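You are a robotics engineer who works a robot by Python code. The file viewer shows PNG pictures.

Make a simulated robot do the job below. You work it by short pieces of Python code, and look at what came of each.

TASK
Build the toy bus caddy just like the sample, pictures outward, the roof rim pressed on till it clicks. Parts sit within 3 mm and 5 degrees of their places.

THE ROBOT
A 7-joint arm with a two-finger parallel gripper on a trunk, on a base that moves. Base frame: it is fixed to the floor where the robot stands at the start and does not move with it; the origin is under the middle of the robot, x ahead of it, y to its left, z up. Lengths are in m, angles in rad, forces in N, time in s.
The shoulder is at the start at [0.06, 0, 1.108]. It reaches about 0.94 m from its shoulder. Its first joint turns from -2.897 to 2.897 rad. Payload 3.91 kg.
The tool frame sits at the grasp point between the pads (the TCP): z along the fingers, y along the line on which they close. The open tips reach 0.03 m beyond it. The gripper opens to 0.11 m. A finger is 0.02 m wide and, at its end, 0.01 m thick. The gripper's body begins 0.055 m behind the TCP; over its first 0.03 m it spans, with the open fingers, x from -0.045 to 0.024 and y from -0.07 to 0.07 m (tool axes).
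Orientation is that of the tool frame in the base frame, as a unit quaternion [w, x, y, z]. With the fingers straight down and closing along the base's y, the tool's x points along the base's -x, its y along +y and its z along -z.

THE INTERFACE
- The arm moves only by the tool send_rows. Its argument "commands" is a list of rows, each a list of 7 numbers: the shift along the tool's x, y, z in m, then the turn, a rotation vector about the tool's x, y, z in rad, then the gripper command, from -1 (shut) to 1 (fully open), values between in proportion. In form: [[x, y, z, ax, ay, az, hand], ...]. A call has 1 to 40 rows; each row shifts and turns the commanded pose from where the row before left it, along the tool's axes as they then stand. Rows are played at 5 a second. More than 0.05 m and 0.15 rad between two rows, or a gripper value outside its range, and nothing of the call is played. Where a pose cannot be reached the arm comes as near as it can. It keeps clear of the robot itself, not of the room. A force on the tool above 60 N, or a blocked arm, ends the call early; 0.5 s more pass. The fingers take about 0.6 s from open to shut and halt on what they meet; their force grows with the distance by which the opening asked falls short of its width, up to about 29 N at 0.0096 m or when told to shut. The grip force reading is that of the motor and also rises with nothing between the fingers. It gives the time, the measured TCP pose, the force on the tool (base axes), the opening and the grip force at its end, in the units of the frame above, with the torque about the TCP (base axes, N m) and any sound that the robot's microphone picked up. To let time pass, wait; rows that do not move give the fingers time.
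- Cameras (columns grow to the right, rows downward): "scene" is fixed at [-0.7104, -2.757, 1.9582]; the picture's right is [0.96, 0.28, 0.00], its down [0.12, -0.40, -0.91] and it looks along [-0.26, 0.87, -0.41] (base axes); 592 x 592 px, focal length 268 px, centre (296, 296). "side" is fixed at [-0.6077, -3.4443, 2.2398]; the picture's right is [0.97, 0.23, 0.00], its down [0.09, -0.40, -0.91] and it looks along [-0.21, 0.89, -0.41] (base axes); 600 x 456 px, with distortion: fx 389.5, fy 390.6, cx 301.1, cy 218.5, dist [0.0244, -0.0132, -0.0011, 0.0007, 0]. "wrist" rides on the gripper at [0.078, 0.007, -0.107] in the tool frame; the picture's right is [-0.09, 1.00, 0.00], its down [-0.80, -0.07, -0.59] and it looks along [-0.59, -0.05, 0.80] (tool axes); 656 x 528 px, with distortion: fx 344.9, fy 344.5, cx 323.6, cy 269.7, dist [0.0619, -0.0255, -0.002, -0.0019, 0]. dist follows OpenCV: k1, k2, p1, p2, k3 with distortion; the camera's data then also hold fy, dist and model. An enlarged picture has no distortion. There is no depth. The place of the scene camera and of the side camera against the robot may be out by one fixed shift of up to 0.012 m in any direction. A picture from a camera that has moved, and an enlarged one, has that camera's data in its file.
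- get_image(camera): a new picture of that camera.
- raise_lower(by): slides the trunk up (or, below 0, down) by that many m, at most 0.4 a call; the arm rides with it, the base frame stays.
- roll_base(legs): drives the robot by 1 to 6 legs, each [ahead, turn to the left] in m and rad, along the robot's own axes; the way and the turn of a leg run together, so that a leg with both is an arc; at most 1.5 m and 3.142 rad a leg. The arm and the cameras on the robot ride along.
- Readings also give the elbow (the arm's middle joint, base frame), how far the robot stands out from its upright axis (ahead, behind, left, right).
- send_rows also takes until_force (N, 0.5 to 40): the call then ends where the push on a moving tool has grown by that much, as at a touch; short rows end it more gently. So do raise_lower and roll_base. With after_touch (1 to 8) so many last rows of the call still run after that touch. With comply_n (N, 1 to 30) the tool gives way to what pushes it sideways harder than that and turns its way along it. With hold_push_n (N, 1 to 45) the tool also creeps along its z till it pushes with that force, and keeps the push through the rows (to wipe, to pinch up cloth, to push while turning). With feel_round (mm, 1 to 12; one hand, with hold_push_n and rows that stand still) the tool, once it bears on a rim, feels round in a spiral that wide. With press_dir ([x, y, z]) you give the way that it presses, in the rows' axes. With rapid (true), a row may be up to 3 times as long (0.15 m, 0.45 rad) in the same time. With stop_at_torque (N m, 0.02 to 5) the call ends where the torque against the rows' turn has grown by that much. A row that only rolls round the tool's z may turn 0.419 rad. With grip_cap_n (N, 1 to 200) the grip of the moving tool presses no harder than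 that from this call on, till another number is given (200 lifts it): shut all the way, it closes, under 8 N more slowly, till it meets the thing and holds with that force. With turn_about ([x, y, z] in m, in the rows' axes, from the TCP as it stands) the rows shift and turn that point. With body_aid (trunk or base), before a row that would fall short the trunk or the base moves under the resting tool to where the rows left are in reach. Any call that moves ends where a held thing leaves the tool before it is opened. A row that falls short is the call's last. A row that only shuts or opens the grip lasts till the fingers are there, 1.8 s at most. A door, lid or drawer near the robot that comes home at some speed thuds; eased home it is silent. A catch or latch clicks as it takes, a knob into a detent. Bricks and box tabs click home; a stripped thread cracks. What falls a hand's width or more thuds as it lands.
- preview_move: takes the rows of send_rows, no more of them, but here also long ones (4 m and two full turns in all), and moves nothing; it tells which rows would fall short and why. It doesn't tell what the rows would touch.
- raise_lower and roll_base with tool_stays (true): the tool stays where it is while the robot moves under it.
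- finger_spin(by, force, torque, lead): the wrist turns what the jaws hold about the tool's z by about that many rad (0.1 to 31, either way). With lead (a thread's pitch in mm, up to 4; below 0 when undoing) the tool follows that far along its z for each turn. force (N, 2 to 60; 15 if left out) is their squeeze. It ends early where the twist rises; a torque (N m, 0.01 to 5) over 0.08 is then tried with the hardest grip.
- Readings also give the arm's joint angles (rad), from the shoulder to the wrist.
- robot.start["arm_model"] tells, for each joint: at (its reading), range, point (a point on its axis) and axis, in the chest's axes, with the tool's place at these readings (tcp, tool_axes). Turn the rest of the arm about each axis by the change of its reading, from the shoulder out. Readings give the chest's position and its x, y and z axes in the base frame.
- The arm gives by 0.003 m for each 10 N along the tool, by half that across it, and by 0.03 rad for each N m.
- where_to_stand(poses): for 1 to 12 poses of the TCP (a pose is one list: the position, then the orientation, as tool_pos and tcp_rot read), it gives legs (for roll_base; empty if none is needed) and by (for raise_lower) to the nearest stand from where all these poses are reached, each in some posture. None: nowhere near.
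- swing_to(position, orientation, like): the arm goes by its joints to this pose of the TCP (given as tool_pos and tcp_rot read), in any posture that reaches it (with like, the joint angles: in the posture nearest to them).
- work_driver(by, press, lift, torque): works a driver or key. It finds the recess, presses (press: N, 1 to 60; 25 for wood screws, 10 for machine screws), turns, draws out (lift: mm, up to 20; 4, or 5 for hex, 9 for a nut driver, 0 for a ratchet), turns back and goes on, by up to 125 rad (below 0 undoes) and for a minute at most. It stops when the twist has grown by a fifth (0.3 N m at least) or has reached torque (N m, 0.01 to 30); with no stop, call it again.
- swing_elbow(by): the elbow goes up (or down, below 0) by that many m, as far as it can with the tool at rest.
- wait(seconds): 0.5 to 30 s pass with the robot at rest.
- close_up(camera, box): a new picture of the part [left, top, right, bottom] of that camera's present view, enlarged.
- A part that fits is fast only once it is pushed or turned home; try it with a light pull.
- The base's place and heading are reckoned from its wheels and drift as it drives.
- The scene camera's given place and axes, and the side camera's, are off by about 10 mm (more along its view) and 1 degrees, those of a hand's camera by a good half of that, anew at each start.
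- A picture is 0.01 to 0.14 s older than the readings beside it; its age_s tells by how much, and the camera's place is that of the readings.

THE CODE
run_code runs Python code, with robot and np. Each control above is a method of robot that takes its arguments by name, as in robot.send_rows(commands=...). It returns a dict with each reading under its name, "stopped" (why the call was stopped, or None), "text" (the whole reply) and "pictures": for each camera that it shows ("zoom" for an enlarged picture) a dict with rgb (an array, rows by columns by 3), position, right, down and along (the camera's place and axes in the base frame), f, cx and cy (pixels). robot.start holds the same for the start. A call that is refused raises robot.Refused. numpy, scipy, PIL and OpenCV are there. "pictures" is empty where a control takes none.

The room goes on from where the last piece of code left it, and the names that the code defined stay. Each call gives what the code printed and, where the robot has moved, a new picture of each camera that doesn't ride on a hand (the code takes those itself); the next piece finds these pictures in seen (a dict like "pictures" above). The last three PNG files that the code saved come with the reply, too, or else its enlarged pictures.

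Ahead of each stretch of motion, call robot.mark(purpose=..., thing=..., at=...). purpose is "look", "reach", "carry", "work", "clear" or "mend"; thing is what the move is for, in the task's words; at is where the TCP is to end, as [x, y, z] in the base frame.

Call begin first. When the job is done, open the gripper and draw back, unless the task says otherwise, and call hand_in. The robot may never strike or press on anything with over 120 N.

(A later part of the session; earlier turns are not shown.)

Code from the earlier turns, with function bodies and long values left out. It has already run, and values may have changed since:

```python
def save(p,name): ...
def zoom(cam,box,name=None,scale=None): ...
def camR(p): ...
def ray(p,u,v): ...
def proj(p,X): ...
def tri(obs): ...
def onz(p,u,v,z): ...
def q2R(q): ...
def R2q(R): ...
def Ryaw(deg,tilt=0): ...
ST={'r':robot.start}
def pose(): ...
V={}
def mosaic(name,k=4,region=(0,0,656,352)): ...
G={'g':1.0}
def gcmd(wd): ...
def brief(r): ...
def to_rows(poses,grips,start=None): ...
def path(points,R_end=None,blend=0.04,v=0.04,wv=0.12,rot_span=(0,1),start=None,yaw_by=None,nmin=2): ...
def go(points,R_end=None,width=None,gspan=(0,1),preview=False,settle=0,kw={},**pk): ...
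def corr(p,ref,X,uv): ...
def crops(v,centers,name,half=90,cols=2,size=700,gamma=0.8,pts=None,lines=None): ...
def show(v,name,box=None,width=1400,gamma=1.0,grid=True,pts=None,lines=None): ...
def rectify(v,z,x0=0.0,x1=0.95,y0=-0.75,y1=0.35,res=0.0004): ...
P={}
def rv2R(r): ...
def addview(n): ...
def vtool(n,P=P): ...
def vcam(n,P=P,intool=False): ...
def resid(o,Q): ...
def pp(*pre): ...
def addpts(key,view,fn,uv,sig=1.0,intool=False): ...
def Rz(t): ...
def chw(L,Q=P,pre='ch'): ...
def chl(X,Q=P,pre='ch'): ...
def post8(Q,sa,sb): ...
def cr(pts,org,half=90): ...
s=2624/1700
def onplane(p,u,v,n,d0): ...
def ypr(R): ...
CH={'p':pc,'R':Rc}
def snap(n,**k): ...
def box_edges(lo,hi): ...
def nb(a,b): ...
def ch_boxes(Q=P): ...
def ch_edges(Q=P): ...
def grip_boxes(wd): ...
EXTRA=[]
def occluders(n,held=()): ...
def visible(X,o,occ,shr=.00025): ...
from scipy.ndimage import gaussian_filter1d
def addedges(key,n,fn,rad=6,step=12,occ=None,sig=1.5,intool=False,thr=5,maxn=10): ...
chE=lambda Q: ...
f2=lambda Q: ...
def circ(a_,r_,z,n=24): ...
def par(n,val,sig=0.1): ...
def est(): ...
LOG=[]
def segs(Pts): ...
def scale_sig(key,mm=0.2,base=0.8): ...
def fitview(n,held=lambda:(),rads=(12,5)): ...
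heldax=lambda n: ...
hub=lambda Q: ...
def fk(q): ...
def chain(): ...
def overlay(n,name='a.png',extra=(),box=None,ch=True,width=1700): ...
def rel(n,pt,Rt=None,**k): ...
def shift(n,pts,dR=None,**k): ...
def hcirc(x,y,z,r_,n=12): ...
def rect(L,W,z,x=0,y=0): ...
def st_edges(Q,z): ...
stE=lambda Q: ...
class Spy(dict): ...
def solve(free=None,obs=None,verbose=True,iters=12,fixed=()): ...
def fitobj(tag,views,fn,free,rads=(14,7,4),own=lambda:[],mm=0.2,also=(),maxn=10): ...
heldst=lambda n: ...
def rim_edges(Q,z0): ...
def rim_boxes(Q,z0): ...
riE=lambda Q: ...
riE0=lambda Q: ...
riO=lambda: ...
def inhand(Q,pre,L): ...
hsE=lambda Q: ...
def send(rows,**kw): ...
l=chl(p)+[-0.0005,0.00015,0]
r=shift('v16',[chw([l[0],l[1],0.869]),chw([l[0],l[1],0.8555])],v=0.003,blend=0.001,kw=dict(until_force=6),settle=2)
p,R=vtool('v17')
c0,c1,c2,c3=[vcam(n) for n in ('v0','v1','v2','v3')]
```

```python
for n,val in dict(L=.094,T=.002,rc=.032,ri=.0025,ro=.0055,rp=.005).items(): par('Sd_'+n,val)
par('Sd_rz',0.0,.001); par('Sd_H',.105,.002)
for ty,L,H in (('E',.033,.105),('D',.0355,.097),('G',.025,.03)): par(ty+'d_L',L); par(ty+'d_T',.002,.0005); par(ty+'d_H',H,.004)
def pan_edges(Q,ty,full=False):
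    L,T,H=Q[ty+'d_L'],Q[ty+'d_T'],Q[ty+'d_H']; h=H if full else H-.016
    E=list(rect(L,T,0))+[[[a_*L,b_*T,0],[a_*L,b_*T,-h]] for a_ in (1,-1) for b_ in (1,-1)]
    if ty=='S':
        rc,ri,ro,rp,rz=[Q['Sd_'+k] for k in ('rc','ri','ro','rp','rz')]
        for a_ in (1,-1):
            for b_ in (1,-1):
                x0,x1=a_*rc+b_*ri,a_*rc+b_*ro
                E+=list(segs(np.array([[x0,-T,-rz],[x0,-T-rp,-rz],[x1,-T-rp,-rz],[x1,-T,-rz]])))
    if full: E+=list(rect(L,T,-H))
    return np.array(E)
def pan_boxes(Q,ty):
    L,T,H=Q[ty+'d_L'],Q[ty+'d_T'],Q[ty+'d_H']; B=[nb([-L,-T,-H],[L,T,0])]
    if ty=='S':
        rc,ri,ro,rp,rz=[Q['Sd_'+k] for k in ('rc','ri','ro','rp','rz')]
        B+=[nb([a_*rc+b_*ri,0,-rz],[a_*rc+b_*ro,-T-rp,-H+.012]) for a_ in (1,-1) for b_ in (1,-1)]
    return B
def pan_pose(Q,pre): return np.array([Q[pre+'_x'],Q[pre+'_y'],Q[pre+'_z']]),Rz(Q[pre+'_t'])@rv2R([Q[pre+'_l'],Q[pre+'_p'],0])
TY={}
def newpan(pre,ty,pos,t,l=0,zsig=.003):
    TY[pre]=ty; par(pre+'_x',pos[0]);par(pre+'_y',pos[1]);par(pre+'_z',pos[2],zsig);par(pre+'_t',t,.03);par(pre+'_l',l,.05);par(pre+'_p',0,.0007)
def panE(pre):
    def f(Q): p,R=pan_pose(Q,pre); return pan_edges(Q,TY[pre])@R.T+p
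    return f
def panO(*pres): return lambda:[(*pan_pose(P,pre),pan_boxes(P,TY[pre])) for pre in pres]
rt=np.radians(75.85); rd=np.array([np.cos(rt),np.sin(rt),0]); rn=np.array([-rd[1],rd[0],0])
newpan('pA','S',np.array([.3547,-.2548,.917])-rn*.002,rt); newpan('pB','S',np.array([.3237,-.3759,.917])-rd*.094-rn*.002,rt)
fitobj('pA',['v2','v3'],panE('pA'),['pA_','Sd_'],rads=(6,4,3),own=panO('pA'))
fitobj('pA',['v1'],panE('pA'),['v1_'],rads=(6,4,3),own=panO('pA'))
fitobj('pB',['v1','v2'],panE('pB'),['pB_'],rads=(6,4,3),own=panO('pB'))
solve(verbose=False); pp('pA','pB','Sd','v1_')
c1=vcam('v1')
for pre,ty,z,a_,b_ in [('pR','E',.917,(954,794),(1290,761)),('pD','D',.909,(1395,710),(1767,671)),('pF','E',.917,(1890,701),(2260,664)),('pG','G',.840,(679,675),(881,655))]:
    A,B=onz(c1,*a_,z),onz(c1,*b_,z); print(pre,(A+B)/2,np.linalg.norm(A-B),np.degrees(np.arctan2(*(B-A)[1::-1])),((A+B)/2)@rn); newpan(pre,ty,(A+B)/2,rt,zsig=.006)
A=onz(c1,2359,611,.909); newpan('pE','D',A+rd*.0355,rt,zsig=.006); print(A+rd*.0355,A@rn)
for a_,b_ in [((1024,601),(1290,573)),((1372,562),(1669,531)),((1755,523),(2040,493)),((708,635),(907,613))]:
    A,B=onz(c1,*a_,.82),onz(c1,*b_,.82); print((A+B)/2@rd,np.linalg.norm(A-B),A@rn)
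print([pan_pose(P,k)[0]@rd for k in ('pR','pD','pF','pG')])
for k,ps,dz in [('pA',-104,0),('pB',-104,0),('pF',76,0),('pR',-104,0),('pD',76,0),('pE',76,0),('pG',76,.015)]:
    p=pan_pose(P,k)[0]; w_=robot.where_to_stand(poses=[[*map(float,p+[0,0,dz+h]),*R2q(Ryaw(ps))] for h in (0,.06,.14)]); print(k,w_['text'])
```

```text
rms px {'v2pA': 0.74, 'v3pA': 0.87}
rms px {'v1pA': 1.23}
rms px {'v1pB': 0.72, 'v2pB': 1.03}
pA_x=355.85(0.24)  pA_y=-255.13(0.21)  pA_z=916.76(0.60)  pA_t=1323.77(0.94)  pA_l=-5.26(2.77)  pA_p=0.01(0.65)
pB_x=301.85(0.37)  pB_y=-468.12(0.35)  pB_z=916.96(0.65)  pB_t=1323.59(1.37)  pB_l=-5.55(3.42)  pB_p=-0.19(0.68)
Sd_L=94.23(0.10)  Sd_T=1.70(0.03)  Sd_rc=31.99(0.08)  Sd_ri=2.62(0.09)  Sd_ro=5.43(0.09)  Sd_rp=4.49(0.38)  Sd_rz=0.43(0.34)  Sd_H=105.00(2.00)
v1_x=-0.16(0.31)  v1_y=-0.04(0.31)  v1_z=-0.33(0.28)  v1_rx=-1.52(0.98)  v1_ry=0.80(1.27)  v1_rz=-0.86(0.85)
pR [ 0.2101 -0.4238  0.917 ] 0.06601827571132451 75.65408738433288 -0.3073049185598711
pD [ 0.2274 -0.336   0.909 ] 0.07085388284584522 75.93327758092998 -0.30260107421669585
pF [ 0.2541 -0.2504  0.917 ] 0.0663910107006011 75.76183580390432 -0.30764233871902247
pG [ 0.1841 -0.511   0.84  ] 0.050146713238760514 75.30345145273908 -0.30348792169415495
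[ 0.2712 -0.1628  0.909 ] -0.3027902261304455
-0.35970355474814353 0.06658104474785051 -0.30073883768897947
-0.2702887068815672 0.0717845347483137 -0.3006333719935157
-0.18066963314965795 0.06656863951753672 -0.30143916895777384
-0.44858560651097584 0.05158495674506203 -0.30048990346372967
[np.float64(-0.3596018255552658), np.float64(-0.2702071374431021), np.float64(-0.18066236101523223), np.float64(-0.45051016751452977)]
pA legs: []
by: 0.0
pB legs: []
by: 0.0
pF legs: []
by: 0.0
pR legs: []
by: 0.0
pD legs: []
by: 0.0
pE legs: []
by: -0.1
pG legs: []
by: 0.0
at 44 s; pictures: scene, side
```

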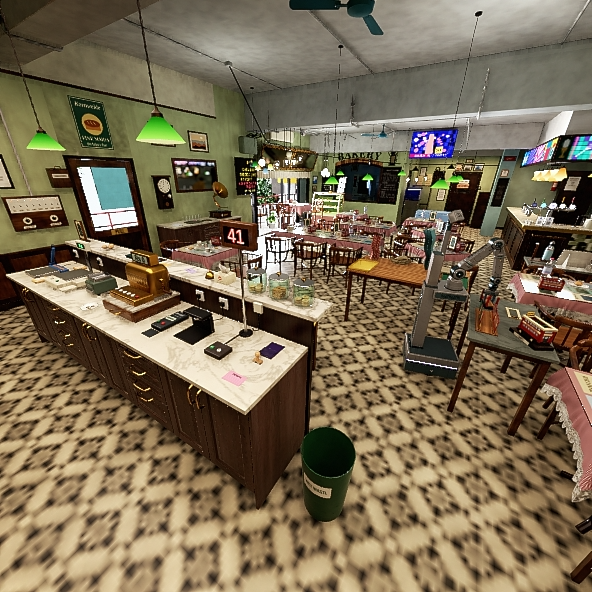

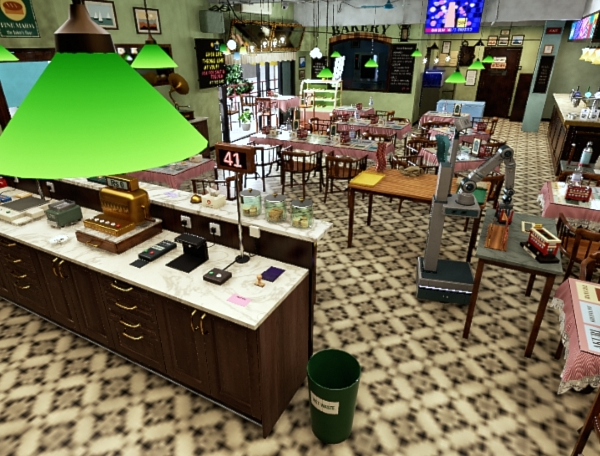

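```python
robot.mark(purpose='clear',thing='floor strip',at=list(chw([0,0,0.99])))
r=send([[0,0,0,0,0,0,gcmd(0.068)]])
pa,Ra=pan_pose(P,'pA')
robot.mark(purpose='reach',thing='first side panel',at=list(pa))
p,R=chain()
r=go([[p[0],p[1],1.005],[pa[0],pa[1]+0.02,0.995],pa+[0,0,0.04]],Ryaw(np.degrees(P['pA_t'])-180),start=chain(),blend=[0.06,0.035],rot_span=(0.35,0.85),width=0.03,gspan=(0.3,0.7),settle=1)
v=snap('v18'); fitobj('pA',['v18'],panE('pA'),['v18_'],rads=(20,10,5),own=panO('pA')); pp('v18')
overlay('v18',extra=np.vstack([panE(k)(P) for k in TY]),ch=False)
```

```text
t 44.9 pos [0.3964, 0.0322, 0.8584] ypr [-92.76  -0.16   0.17] F [0.1, -0.9, 0.3] T [-0.01, -0.01, 0.03] w 0.068 gf 0.0 stop None {'mean force': [-0.26, -0.23, 0.0], "joints allow a turn about the tool's z of": [2.443, -5.934]}
t 48.1 pos [0.3572, -0.2551, 0.9563] ypr [-104.13    0.34    0.12] F [0.2, 0.8, -0.1] T [-0.03, 0.0, 0.04] w 0.0307 gf 0.0 stop None {"joints allow a turn about the tool's z of": [2.967, -5.236]}
v18 vs chain: cam [ 0.1056 -0.2989  0.0266] [0.1642 0.4567 0.0642] read [ 1.3512  0.0319 -0.4623] [0.0244 0.3415 0.1209]
rms px {'v18pA': 1.81}
v18_x=-0.54(0.08)  v18_y=-0.22(0.11)  v18_z=0.23(0.25)  v18_rx=-0.21(1.46)  v18_ry=-0.03(1.48)  v18_rz=1.13(0.84)
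at 48 s; pictures: scene, side, a.png
```

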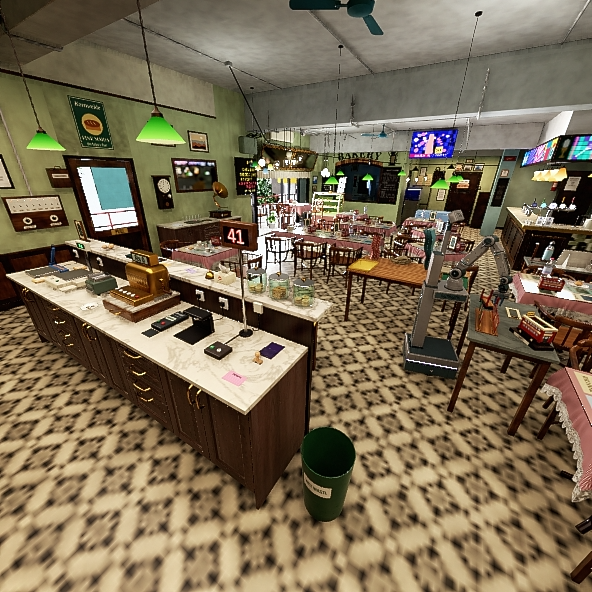

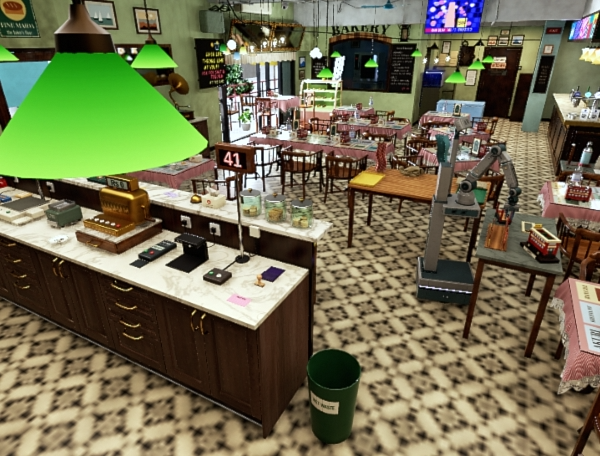

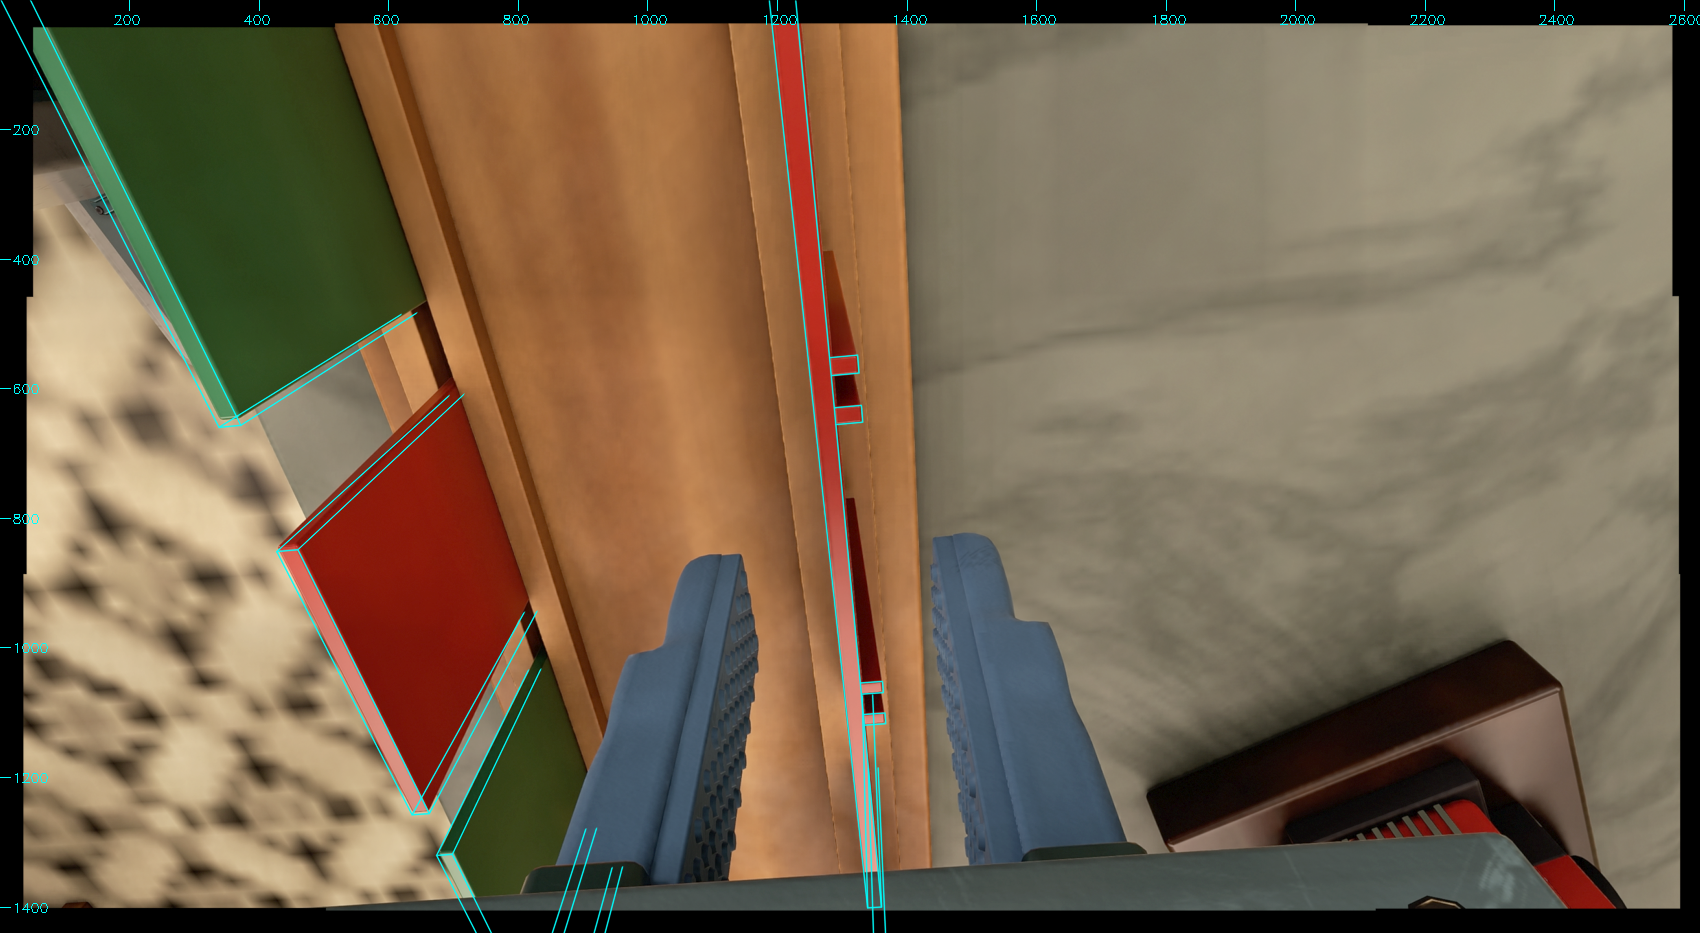

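```python
P['pF_l']=P['pR_l']=0.04
allO=lambda:panO(*TY)()
for k in ('pE','pF','pD'): fitobj(k,['v1','v18'],panE(k),[k+'_',TY[k]+'d_L'],rads=(12,6,4),own=allO)
fitobj('pR',['v0','v1'],panE('pR'),['pR_','v0_'],rads=(8,4,3),own=allO)
fitobj('pA',['v18'],panE('pA'),['v18_','Sd_'],rads=(5,4),own=allO,also=['v2pA','v3pA','v1pA'])
solve(verbose=False); pp('he','pA','pE','pF','pD','pR','Sd','Ed','Dd','v18')
pa,Ra=pan_pose(P,'pA'); p,R=vtool('v18'); print((pa-p)@R*1e3,ypr(R))
r=shift('v18',pa,v=0.012,width=0.014,settle=1)
r=send([[0,0,0,0,0,0,-1]])
v=snap('v19')
def fitrack(n,ks,rads=(20,10,5),also=()):
    for rad in rads:
        keys=[]
        for k in ks:
            if addedges(n+k,n,panE(k),rad=rad,occ=occluders(n,allO())): scale_sig(n+k); keys.append(n+k)
        solve([n+'_'],keys+list(also),verbose=rad==rads[-1])
    pp(n+'_'); p,R=vtool(n); print(p,ypr(R))
fitrack('v19',['pE','pF'],rads=(12,6,4)); overlay('v19',extra=np.vstack([panE(k)(P) for k in TY]),ch=False)
p,R=vtool('v19'); print((pa-p)@R*1e3)
```

```text
rms px {'v1pE': 0.81, 'v18pE': 1.46}
rms px {'v1pF': 1.56, 'v18pF': 1.73}
rms px {'v1pD': 0.9, 'v18pD': 0.88}
rms px {'v0pR': 0.69, 'v1pR': 0.82}
rms px {'v18pA': 1.04, 'v2pA': 0.83, 'v3pA': 0.92, 'v1pA': 1.19}
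he_x=0.42(0.16)  he_y=0.57(0.11)  he_z=1.12(0.54)  he_rx=1.49(0.48)  he_ry=-5.00(0.52)  he_rz=4.25(0.62)  he_f=-1.47(0.50)
pA_x=356.07(0.19)  pA_y=-255.15(0.18)  pA_z=916.46(0.57)  pA_t=1324.03(0.80)  pA_l=-2.84(2.80)  pA_p=-0.22(0.63)
pE_x=271.85(0.20)  pE_y=-162.07(0.24)  pE_z=907.94(0.59)  pE_t=1321.00(1.94)  pE_l=-2.35(2.11)  pE_p=-0.10(0.68)
pF_x=254.38(0.21)  pF_y=-250.17(0.21)  pF_z=916.14(0.58)  pF_t=1320.69(1.95)  pF_l=43.29(2.08)  pF_p=0.04(0.67)
pD_x=227.67(0.40)  pD_y=-336.27(0.23)  pD_z=908.30(0.97)  pD_t=1324.21(2.84)  pD_l=-0.98(2.96)  pD_p=0.04(0.68)
pR_x=210.16(0.41)  pR_y=-424.20(0.30)  pR_z=916.79(0.93)  pR_t=1324.27(3.05)  pR_l=45.79(5.04)  pR_p=0.21(0.67)
Sd_L=94.27(0.09)  Sd_T=1.71(0.02)  Sd_rc=32.00(0.06)  Sd_ri=2.62(0.06)  Sd_ro=5.32(0.07)  Sd_rp=4.22(0.13)  Sd_rz=0.19(0.22)  Sd_H=105.00(2.00)
Ed_L=33.23(0.06)  Ed_T=1.82(0.03)  Ed_H=105.00(4.00)
Dd_L=35.38(0.13)  Dd_T=1.89(0.03)  Dd_H=97.00(4.00)
v18_x=-0.34(0.23)  v18_y=-0.24(0.22)  v18_z=-0.01(0.25)  v18_rx=-1.40(1.08)  v18_ry=0.05(1.40)  v18_rz=1.06(0.84)
[ 0.0744 -0.3168 40.0789] [-103.9985    0.3208    0.1092]
t 49.3 pos [0.356, -0.2535, 0.9169] ypr [-103.97    0.02    0.16] F [0.0, -0.2, 0.1] T [-0.01, 0.01, 0.02] w 0.0139 gf 0.2 stop None {"joints allow a turn about the tool's z of": [2.967, -5.236]}
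t 50.0 pos [0.3549, -0.2536, 0.9167] ypr [-104.38    0.08   -0.66] F [-2.9, 0.7, 1.1] T [0.06, 0.3, -0.07] w 0.0034 gf 29.0 stop None {'mean force': [-2.43, 0.73, 0.67], "joints allow a turn about the tool's z of": [2.967, -5.236]}
v19 vs chain: cam [-1.042  -0.1384 -0.0254] [-0.0653 -0.0464 -0.6417] read [-0.7879  1.1838  0.0161] [-0.2277  0.0796 -0.6635]
rms px {'v19pE': 1.96, 'v19pF': 1.67}
v19_x=-0.15(0.18)  v19_y=-0.19(0.11)  v19_z=0.45(0.18)  v19_rx=-0.62(0.93)  v19_ry=0.75(1.38)  v19_rz=-1.29(1.10)
[ 0.3546 -0.2545  0.9171] [-104.3737   -0.0284   -0.6852]
[-0.3193  1.585   0.6488]
at 50 s; pictures: scene, side, a.png
```

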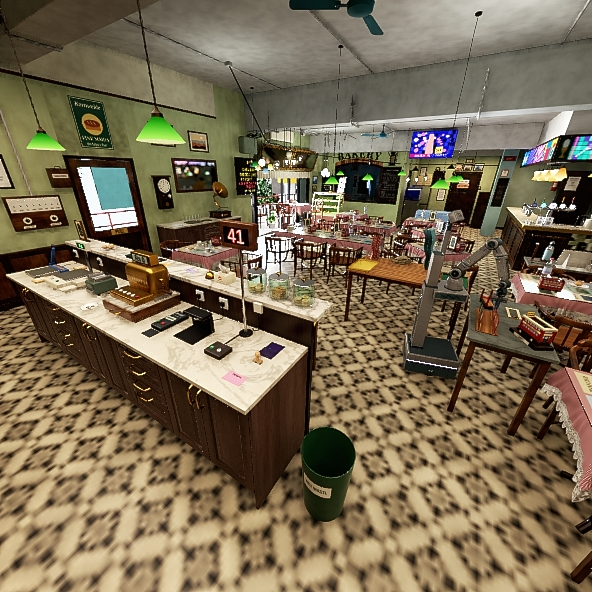

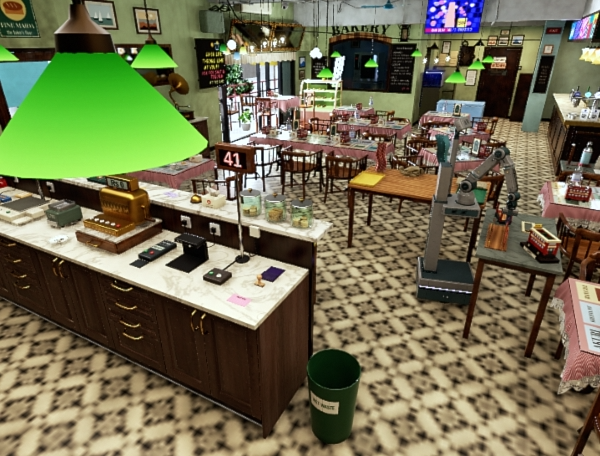

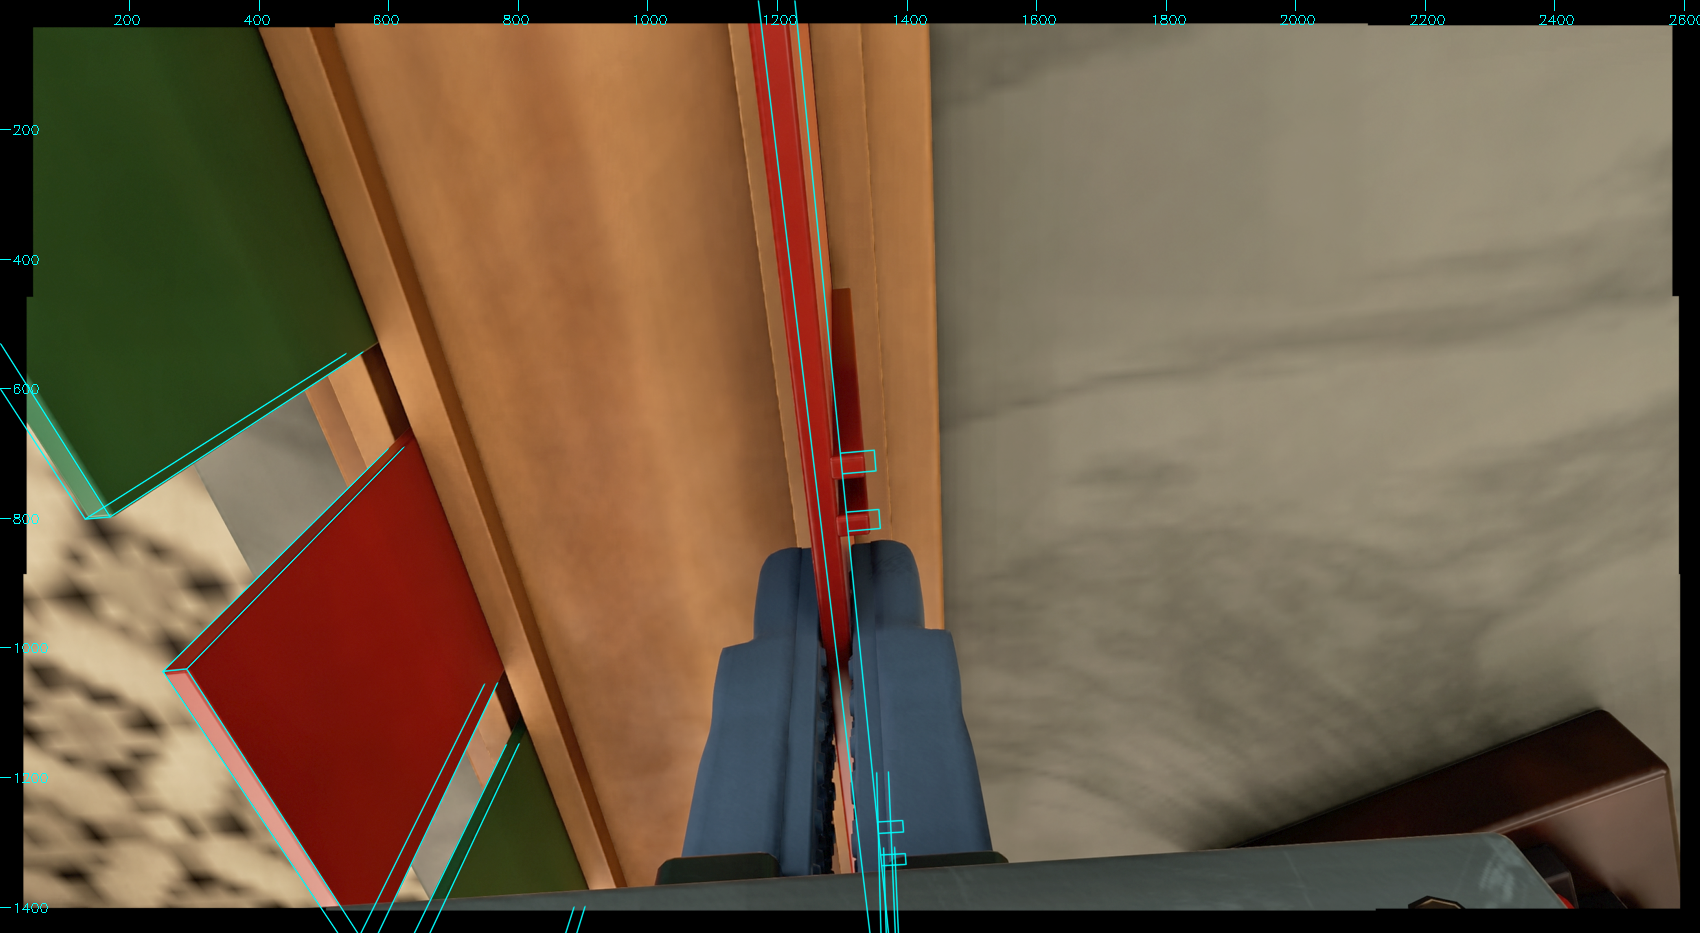

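```python
cy=np.degrees(P['ch_t']); bs=P['cd_Lb']-(P['cd_s1']+P['cd_s2'])/2; print(bs,cy)
robot.mark(purpose='carry',thing='first side panel',at=list(chw([0,bs,0.932])))
p,R=chain()
r=go([[p[0],p[1],1.075],chw([0,bs,1.075]),chw([0,bs,1.05])],Ryaw(cy-180),start=chain(),v=0.034,blend=[0.06,0.02],rot_span=(0.3,0.85),settle=1)
v=snap('v20')
def heldpan(n,ty):
    L=P[ty+'d_L']+.002; H=P[ty+'d_H']+.003; y=.011 if ty=='S' else .0065
    return lambda:[(*vtool(n),[nb([-L,-.0035,-.003],[L,.0035,.03]),nb([-L,-.004,.03],[L,.0065,H])]+([nb([-.04,-y,-.003],[.04,y,H])] if ty=='S' else []))]
EXTRA[:]=[lambda:(np.array([P['ch_x'],P['ch_y'],0]),Rz(P['ch_t']),[nb([-.0895,-.0305,.82],[.0895,.0305,.8345])]+[nb([a_*.06-.018,b_*.045,.8],[a_*.06+.018,b_*.058,.836]) for a_ in (1,-1) for b_ in (1,-1)])]
fitview('v20',heldpan('v20','S'),rads=(20,10,5)); fitobj('ri',['v20'],riE,['v20_'],rads=(6,4),own=riO,mm=.3,also=['v20ch']); pp('v20')
overlay('v20',extra=riE(P)); print(r['joint angles'])
crops(v,[(1230,150),(1300,460),(1300,760),(1310,1250)],'b.png',half=110)
```

```text
0.03846917383261117 87.54449641361059
t 53.7 pos [0.3598, 0.0335, 1.0497] ypr [-92.43  -0.08  -0.08] F [-0.1, -0.6, -0.6] T [0.01, 0.01, -0.02] w 0.0033 gf 28.7 stop None {"joints allow a turn about the tool's z of": [1.222, -4.712]}
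v20 vs chain: cam [ 0.4589 -0.3347 -0.5216] [ 0.009  -0.1079 -0.1298] read [ 0.9971  0.3246 -0.3   ] [ 0.0247 -0.0827 -0.0793]
rms px {'v20ch': 0.92}
v20_x=-0.48(0.17)  v20_y=0.75(0.23)  v20_z=0.71(0.16)  v20_rx=0.61(0.93)  v20_ry=0.33(0.78)  v20_rz=-1.15(0.67)
98 tool in chassis [   0.7543   38.2513 1050.3037] ypr [-180.0491   -0.0612   -0.1249] vs chain [0.25   0.7443 0.3037] [-0.0491 -0.0612 -0.1249]
rms px {'v20ri': 0.47, 'v20ch': 0.87}
v20_x=-0.58(0.10)  v20_y=1.38(0.11)  v20_z=0.74(0.14)  v20_rx=-1.94(0.45)  v20_ry=-0.16(0.45)  v20_rz=-1.71(0.32)
[0.061, 0.0, 0.178, 2.402, -0.003, 0.742, 1.731]
at 54 s; pictures: scene, side, a.png, b.png
```

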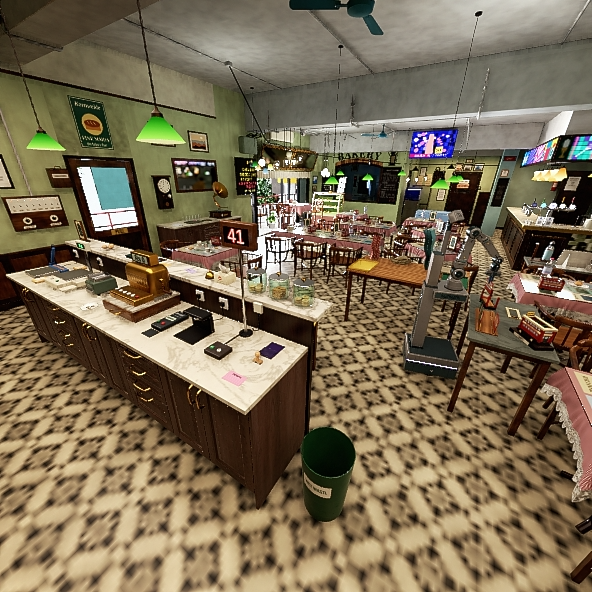

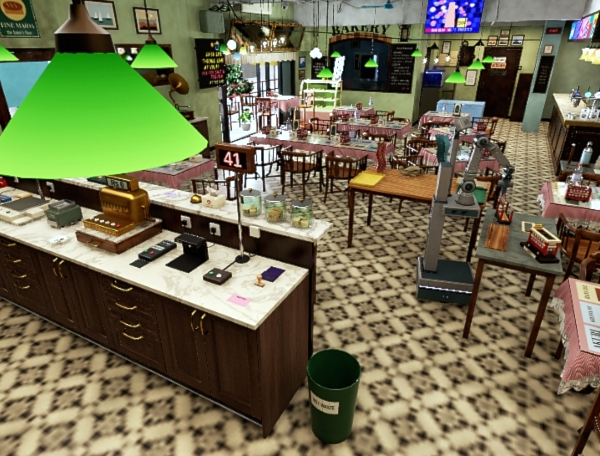

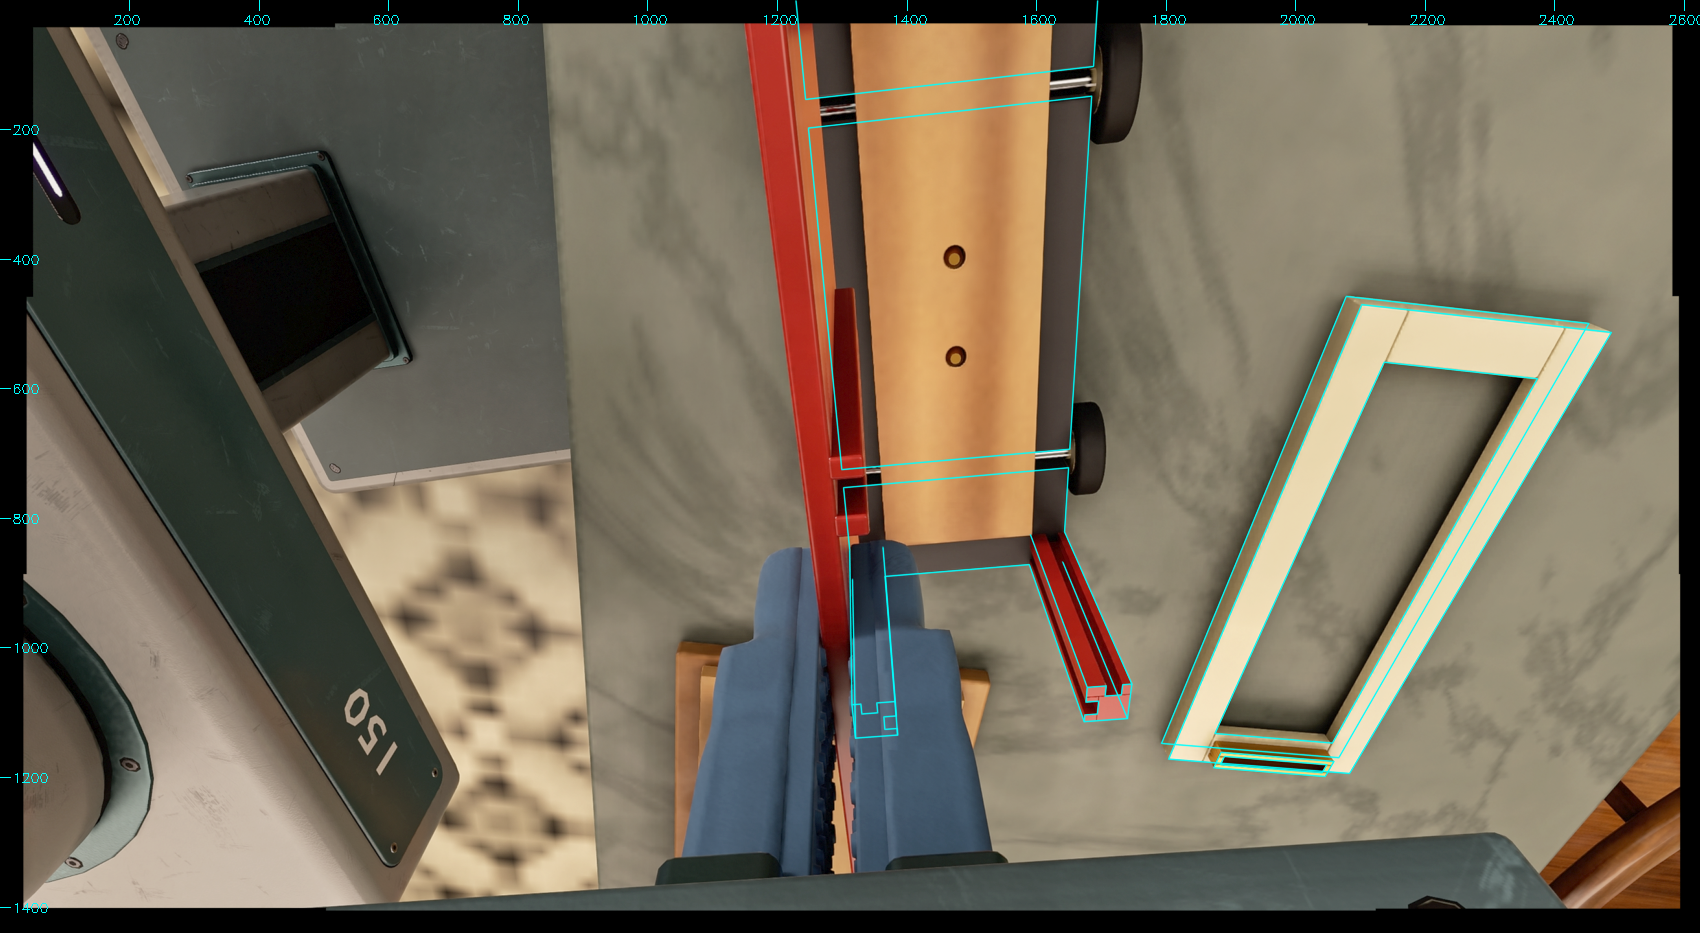

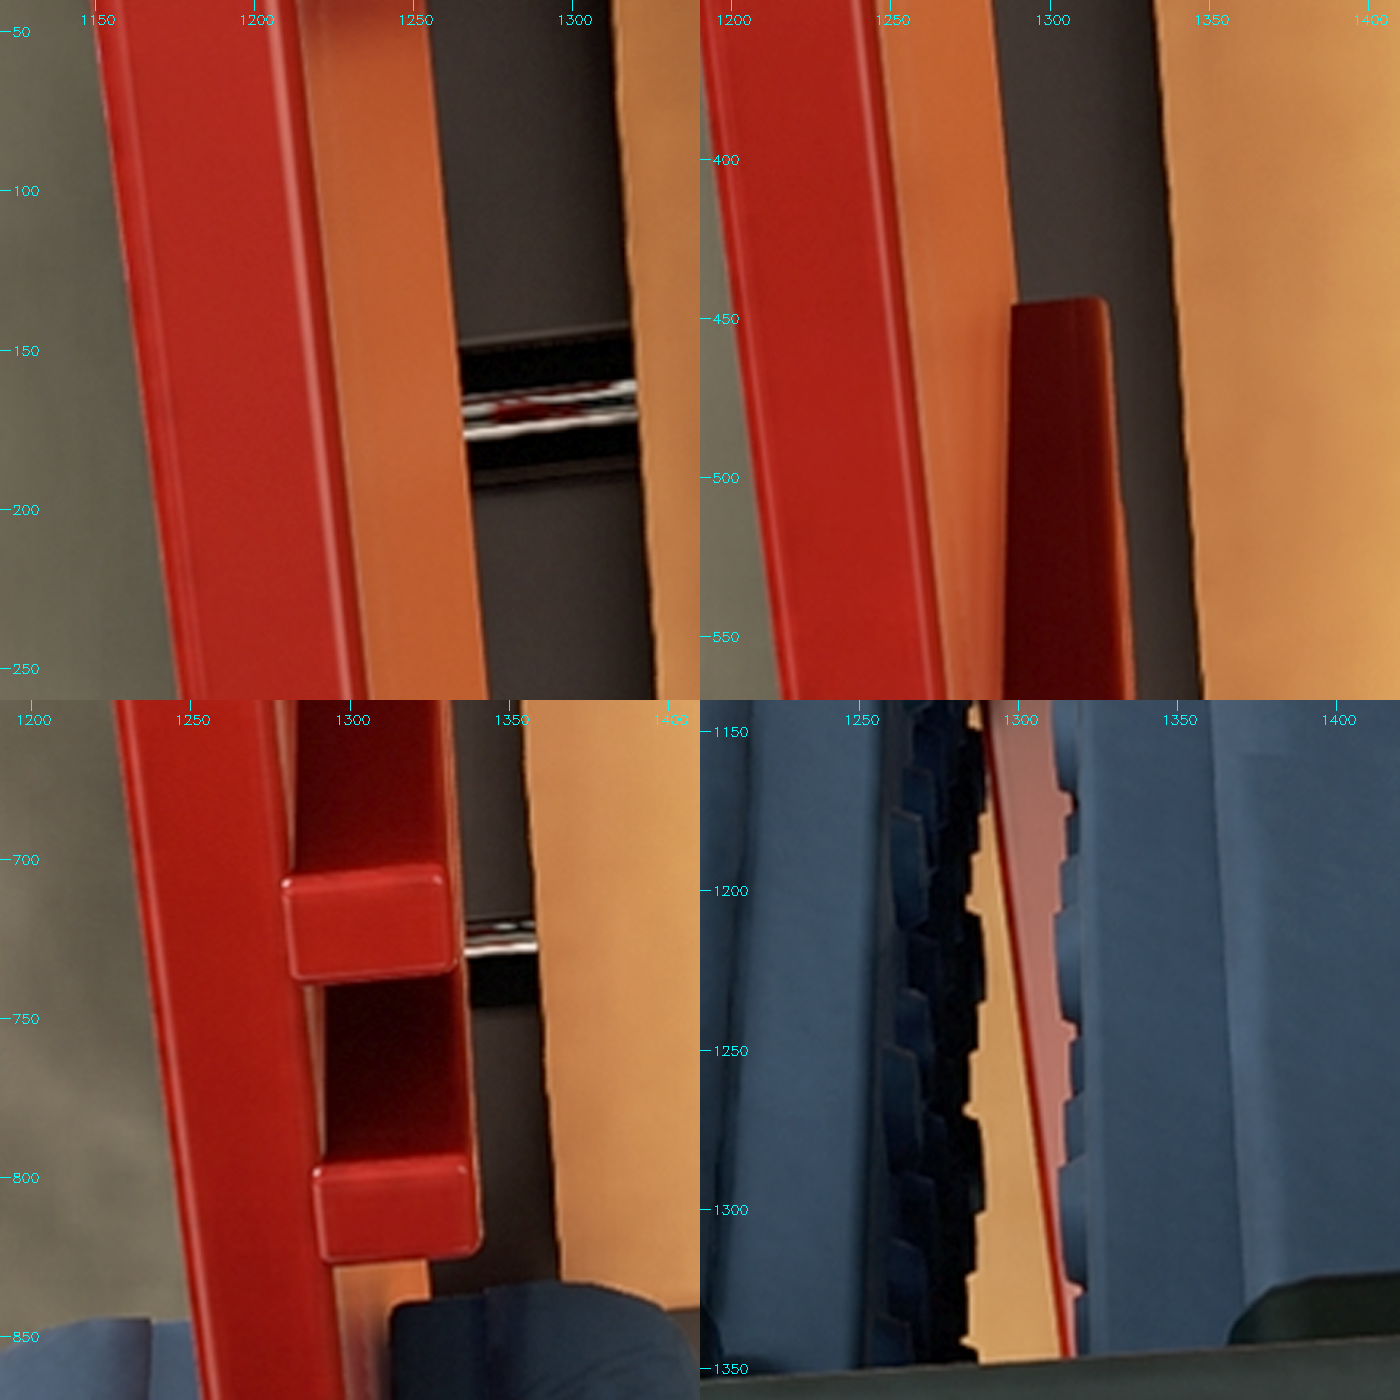

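```python
ct=vcam('v20',P,True)
def rowedge(v,vv,u0,rad=6,sg=1.0):
    pr=v['rgb'][vv-1:vv+2,int(u0)-rad-4:int(u0)+rad+5].astype(float).mean(0); g=np.linalg.norm(gaussian_filter1d(pr,sg,axis=0,order=1,mode='nearest'),axis=1)
    j=4+np.argmax(g[4:-4]); return int(u0)-rad-4+j+np.clip(.5*(g[j-1]-g[j+1])/(g[j-1]-2*g[j]+g[j+1]),-1,1)
v=V['v20']
for nm,z,pts in [('top-',.0008,[(1151,55),(1174,250),(1215,555),(1250,830),(1295,1220),(1312,1335)]),('top+',.001,[(1215,55),(1236,250),(1275,555)]),('bot+',.105,[(1255,55),(1272,250),(1298,430),(1325,832)])]:
    print(nm); print(np.array([onz(ct,rowedge(v,vv,u,3),vv,z) for u,vv in pts])*1e3)
print('ribs',np.array([onz(ct,u,vv,.0007) for u,vv in [(1305,701.5),(1308,738),(1313,793.5),(1316,825.5)]])*1e3)
print('rib bottom',onplane(ct,1312,444,[1,0,0],.0365)*1e3)
print('v19 bot',np.array([onz(ct,rowedge(V['v19'],vv,u,5),vv,.105) for u,vv in [(1250,55),(1268,250)]])*1e3)
zoom('scene',[472,266,516,310],'z1.png',1.7); zoom('side',[478,172,536,216],'z2.png',2)
```

```text
top-
[[ 79.2301  -2.0407   0.8   ]
 [ 68.7104  -2.0639   0.8   ]
 [ 48.777   -2.037    0.8   ]
 [ 25.8262  -2.0083   0.8   ]
 [-19.4233  -1.9698   0.8   ]
 [-37.0062  -1.9615   0.8   ]]
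top+
[[78.8622  1.8837  1.    ]
 [68.3187  1.9098  1.    ]
 [48.304   2.4192  1.    ]]
bot+
[[ 78.6223   1.8642 105.    ]
 [ 57.8602   1.8789 105.    ]
 [ 35.6768   3.3585 105.    ]
 [-27.1267   1.9827 105.    ]]
ribs [[36.7526  3.8213  0.7   ]
 [33.6486  3.7914  0.7   ]
 [28.7214  3.7805  0.7   ]
 [25.7612  3.784   0.7   ]]
rib bottom [36.5     5.1808 91.6999]
v19 bot [[ 78.7019   1.0143 105.    ]
 [ 57.9469   0.9521 105.    ]]
at 54 s; pictures: z1.png, z2.png
```

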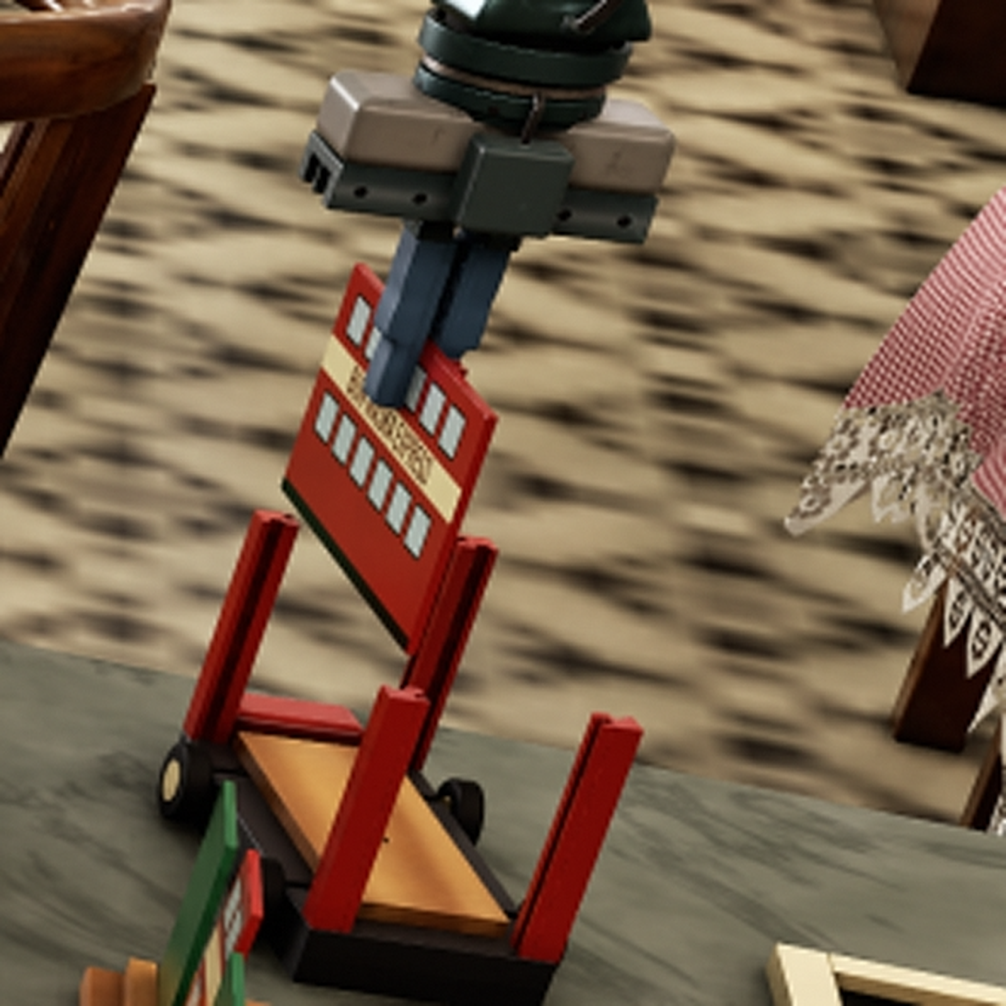

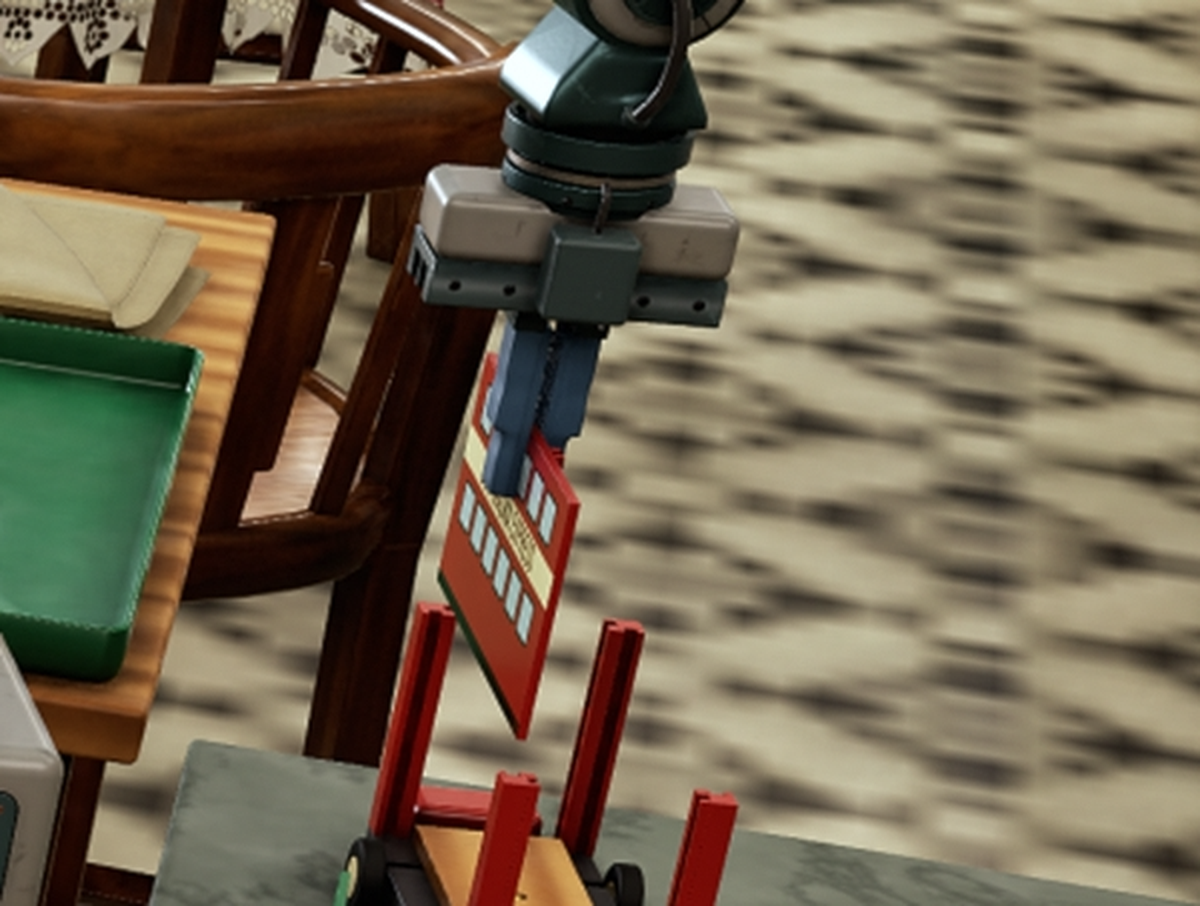

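```python
for k in ('pA','pB'): P[k+'_l']=0.04
fitobj('pA',['v1','v2','v3'],panE('pA'),['pA_l'],rads=(8,4,3),own=panO('pA')); fitobj('pB',['v1','v2'],panE('pB'),['pB_l'],rads=(8,4,3),own=panO('pB'))
solve(verbose=False); pp('he','ch','cd','v20','pA','pB','Sd','v19')
cy=np.degrees(P['ch_t'])
p,R=vtool('v19'); print((pan_pose(P,'pA')[0]-p)@R*1e3,ypr(R))
def corners(n,ty,x0,z0,pitch=0):
    p,R=vtool(n); L,H=P[ty+'d_L'],P[ty+'d_H']
    C=chl((np.array([[L,0,H],[-L,0,H],[L,0,0],[-L,0,0]])@rv2R([0,pitch,0]).T+[x0,0,z0])@R.T+p); print('bottom corners',C[0]*1e3,C[1]*1e3,'mid',C[:2].mean(0)*1e3,'top mid',C[2:].mean(0)*1e3,'ypr',ypr(R)-[np.degrees(P['ch_t']),0,0]); return C
C=corners('v20','S',-.0007,.0006)
p,R=vtool('v20'); d=chw([0,bs,P['cd_zt']+.003])-chw(C[:2].mean(0)); print(d)
r=shift('v20',[p+d*[1,1,.3],p+d],v=0.004,blend=.001,kw=dict(until_force=4),settle=1)
v=snap('v21'); fitview('v21',heldpan('v21','S'),rads=(12,6,4)); fitobj('ri',['v21'],riE,['v21_'],rads=(6,4),own=riO,mm=.3,also=['v21ch']); C=corners('v21','S',-.0007,.0006)
```

```text
rms px {'v1pA': 1.36, 'v2pA': 0.75, 'v3pA': 1.15}
rms px {'v1pB': 0.76, 'v2pB': 0.66}
he_x=0.49(0.15)  he_y=0.53(0.11)  he_z=0.99(0.54)  he_rx=1.39(0.45)  he_ry=-5.05(0.49)  he_rz=4.35(0.60)  he_f=-1.69(0.47)
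ch_x=397.19(0.13)  ch_y=31.41(0.12)  ch_t=1528.03(0.56)
cd_La=104.90(0.06)  cd_Lb=43.83(0.03)  cd_c=9.77(0.03)  cd_d=3.99(0.03)  cd_s1=2.84(0.04)  cd_s2=7.92(0.04)  cd_e1=2.77(0.04)  cd_e2=7.95(0.04)  cd_zt=930.69(0.54)  cd_zc=825.38(0.54)  cd_g1=56.32(0.04)  cd_g2=63.82(0.04)  cd_pa=16.01(0.14)  cd_pz=833.71(0.60)  cd_zg=814.01(0.61)
v20_x=-0.58(0.17)  v20_y=1.10(0.19)  v20_z=0.61(0.19)  v20_rx=-1.72(0.67)  v20_ry=-0.05(0.63)  v20_rz=-1.51(0.53)
pA_x=356.20(0.17)  pA_y=-255.18(0.16)  pA_z=916.16(0.56)  pA_t=1323.62(0.72)  pA_l=47.27(1.46)  pA_p=0.37(0.58)
pB_x=302.09(0.29)  pB_y=-468.18(0.27)  pB_z=916.56(0.60)  pB_t=1323.41(1.29)  pB_l=47.53(2.21)  pB_p=0.01(0.67)
Sd_L=94.24(0.07)  Sd_T=1.79(0.02)  Sd_rc=32.06(0.06)  Sd_ri=2.62(0.06)  Sd_ro=5.32(0.06)  Sd_rp=4.15(0.10)  Sd_rz=0.09(0.22)  Sd_H=105.00(2.00)
v19_x=-0.09(0.25)  v19_y=0.08(0.21)  v19_z=0.27(0.25)  v19_rx=-0.15(1.06)  v19_ry=0.55(1.41)  v19_rz=-1.22(1.23)
[-0.5888  1.7291  0.772 ] [-104.37      0.0004   -0.6806]
bottom corners [ 94.4078  38.3868 944.2808] [-94.0712  38.6335 944.9169] mid [  0.1683  38.5102 944.5989] top mid [   0.5224   38.3314 1049.5981] ypr [-180.075    -0.1934   -0.0973]
[ 0.     -0.0002 -0.0109]
t 55.2 pos [0.3594, 0.033, 1.0389] ypr [-92.43  -0.08  -0.08] F [-0.2, 0.0, -0.2] T [0.02, 0.02, 0.01] w 0.0033 gf 28.8 stop None {"joints allow a turn about the tool's z of": [1.222, -4.712]}
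v21 vs chain: cam [ 0.9011 -0.2932 -0.4324] [ 0.0334 -0.0153 -0.1643] read [ 0.5633 -0.0055 -0.1883] [ 0.0247 -0.0827 -0.0793]
rms px {'v21ch': 0.81}
v21_x=-0.06(0.16)  v21_y=-0.00(0.22)  v21_z=0.55(0.15)  v21_rx=-1.65(0.94)  v21_ry=0.12(0.78)  v21_rz=-1.28(0.67)
100 tool in chassis [  -0.1615   37.7073 1039.3233] ypr [-180.0499   -0.1439   -0.1246] vs chain [ 0.6723 -0.1499  0.235 ] [-0.0445 -0.1439 -0.1246]
rms px {'v21ri': 0.45, 'v21ch': 0.8}
bottom corners [ 93.2484  37.8104 933.386 ] [-95.2304  38.0525 934.0575] mid [ -0.991   37.9315 933.7217] top mid [  -0.6172   37.7048 1038.7208] ypr [-180.0736   -0.2041   -0.1234]
at 55 s; pictures: scene, side, 419_zoom.png, 420_zoom.png, 421_zoom.png
```

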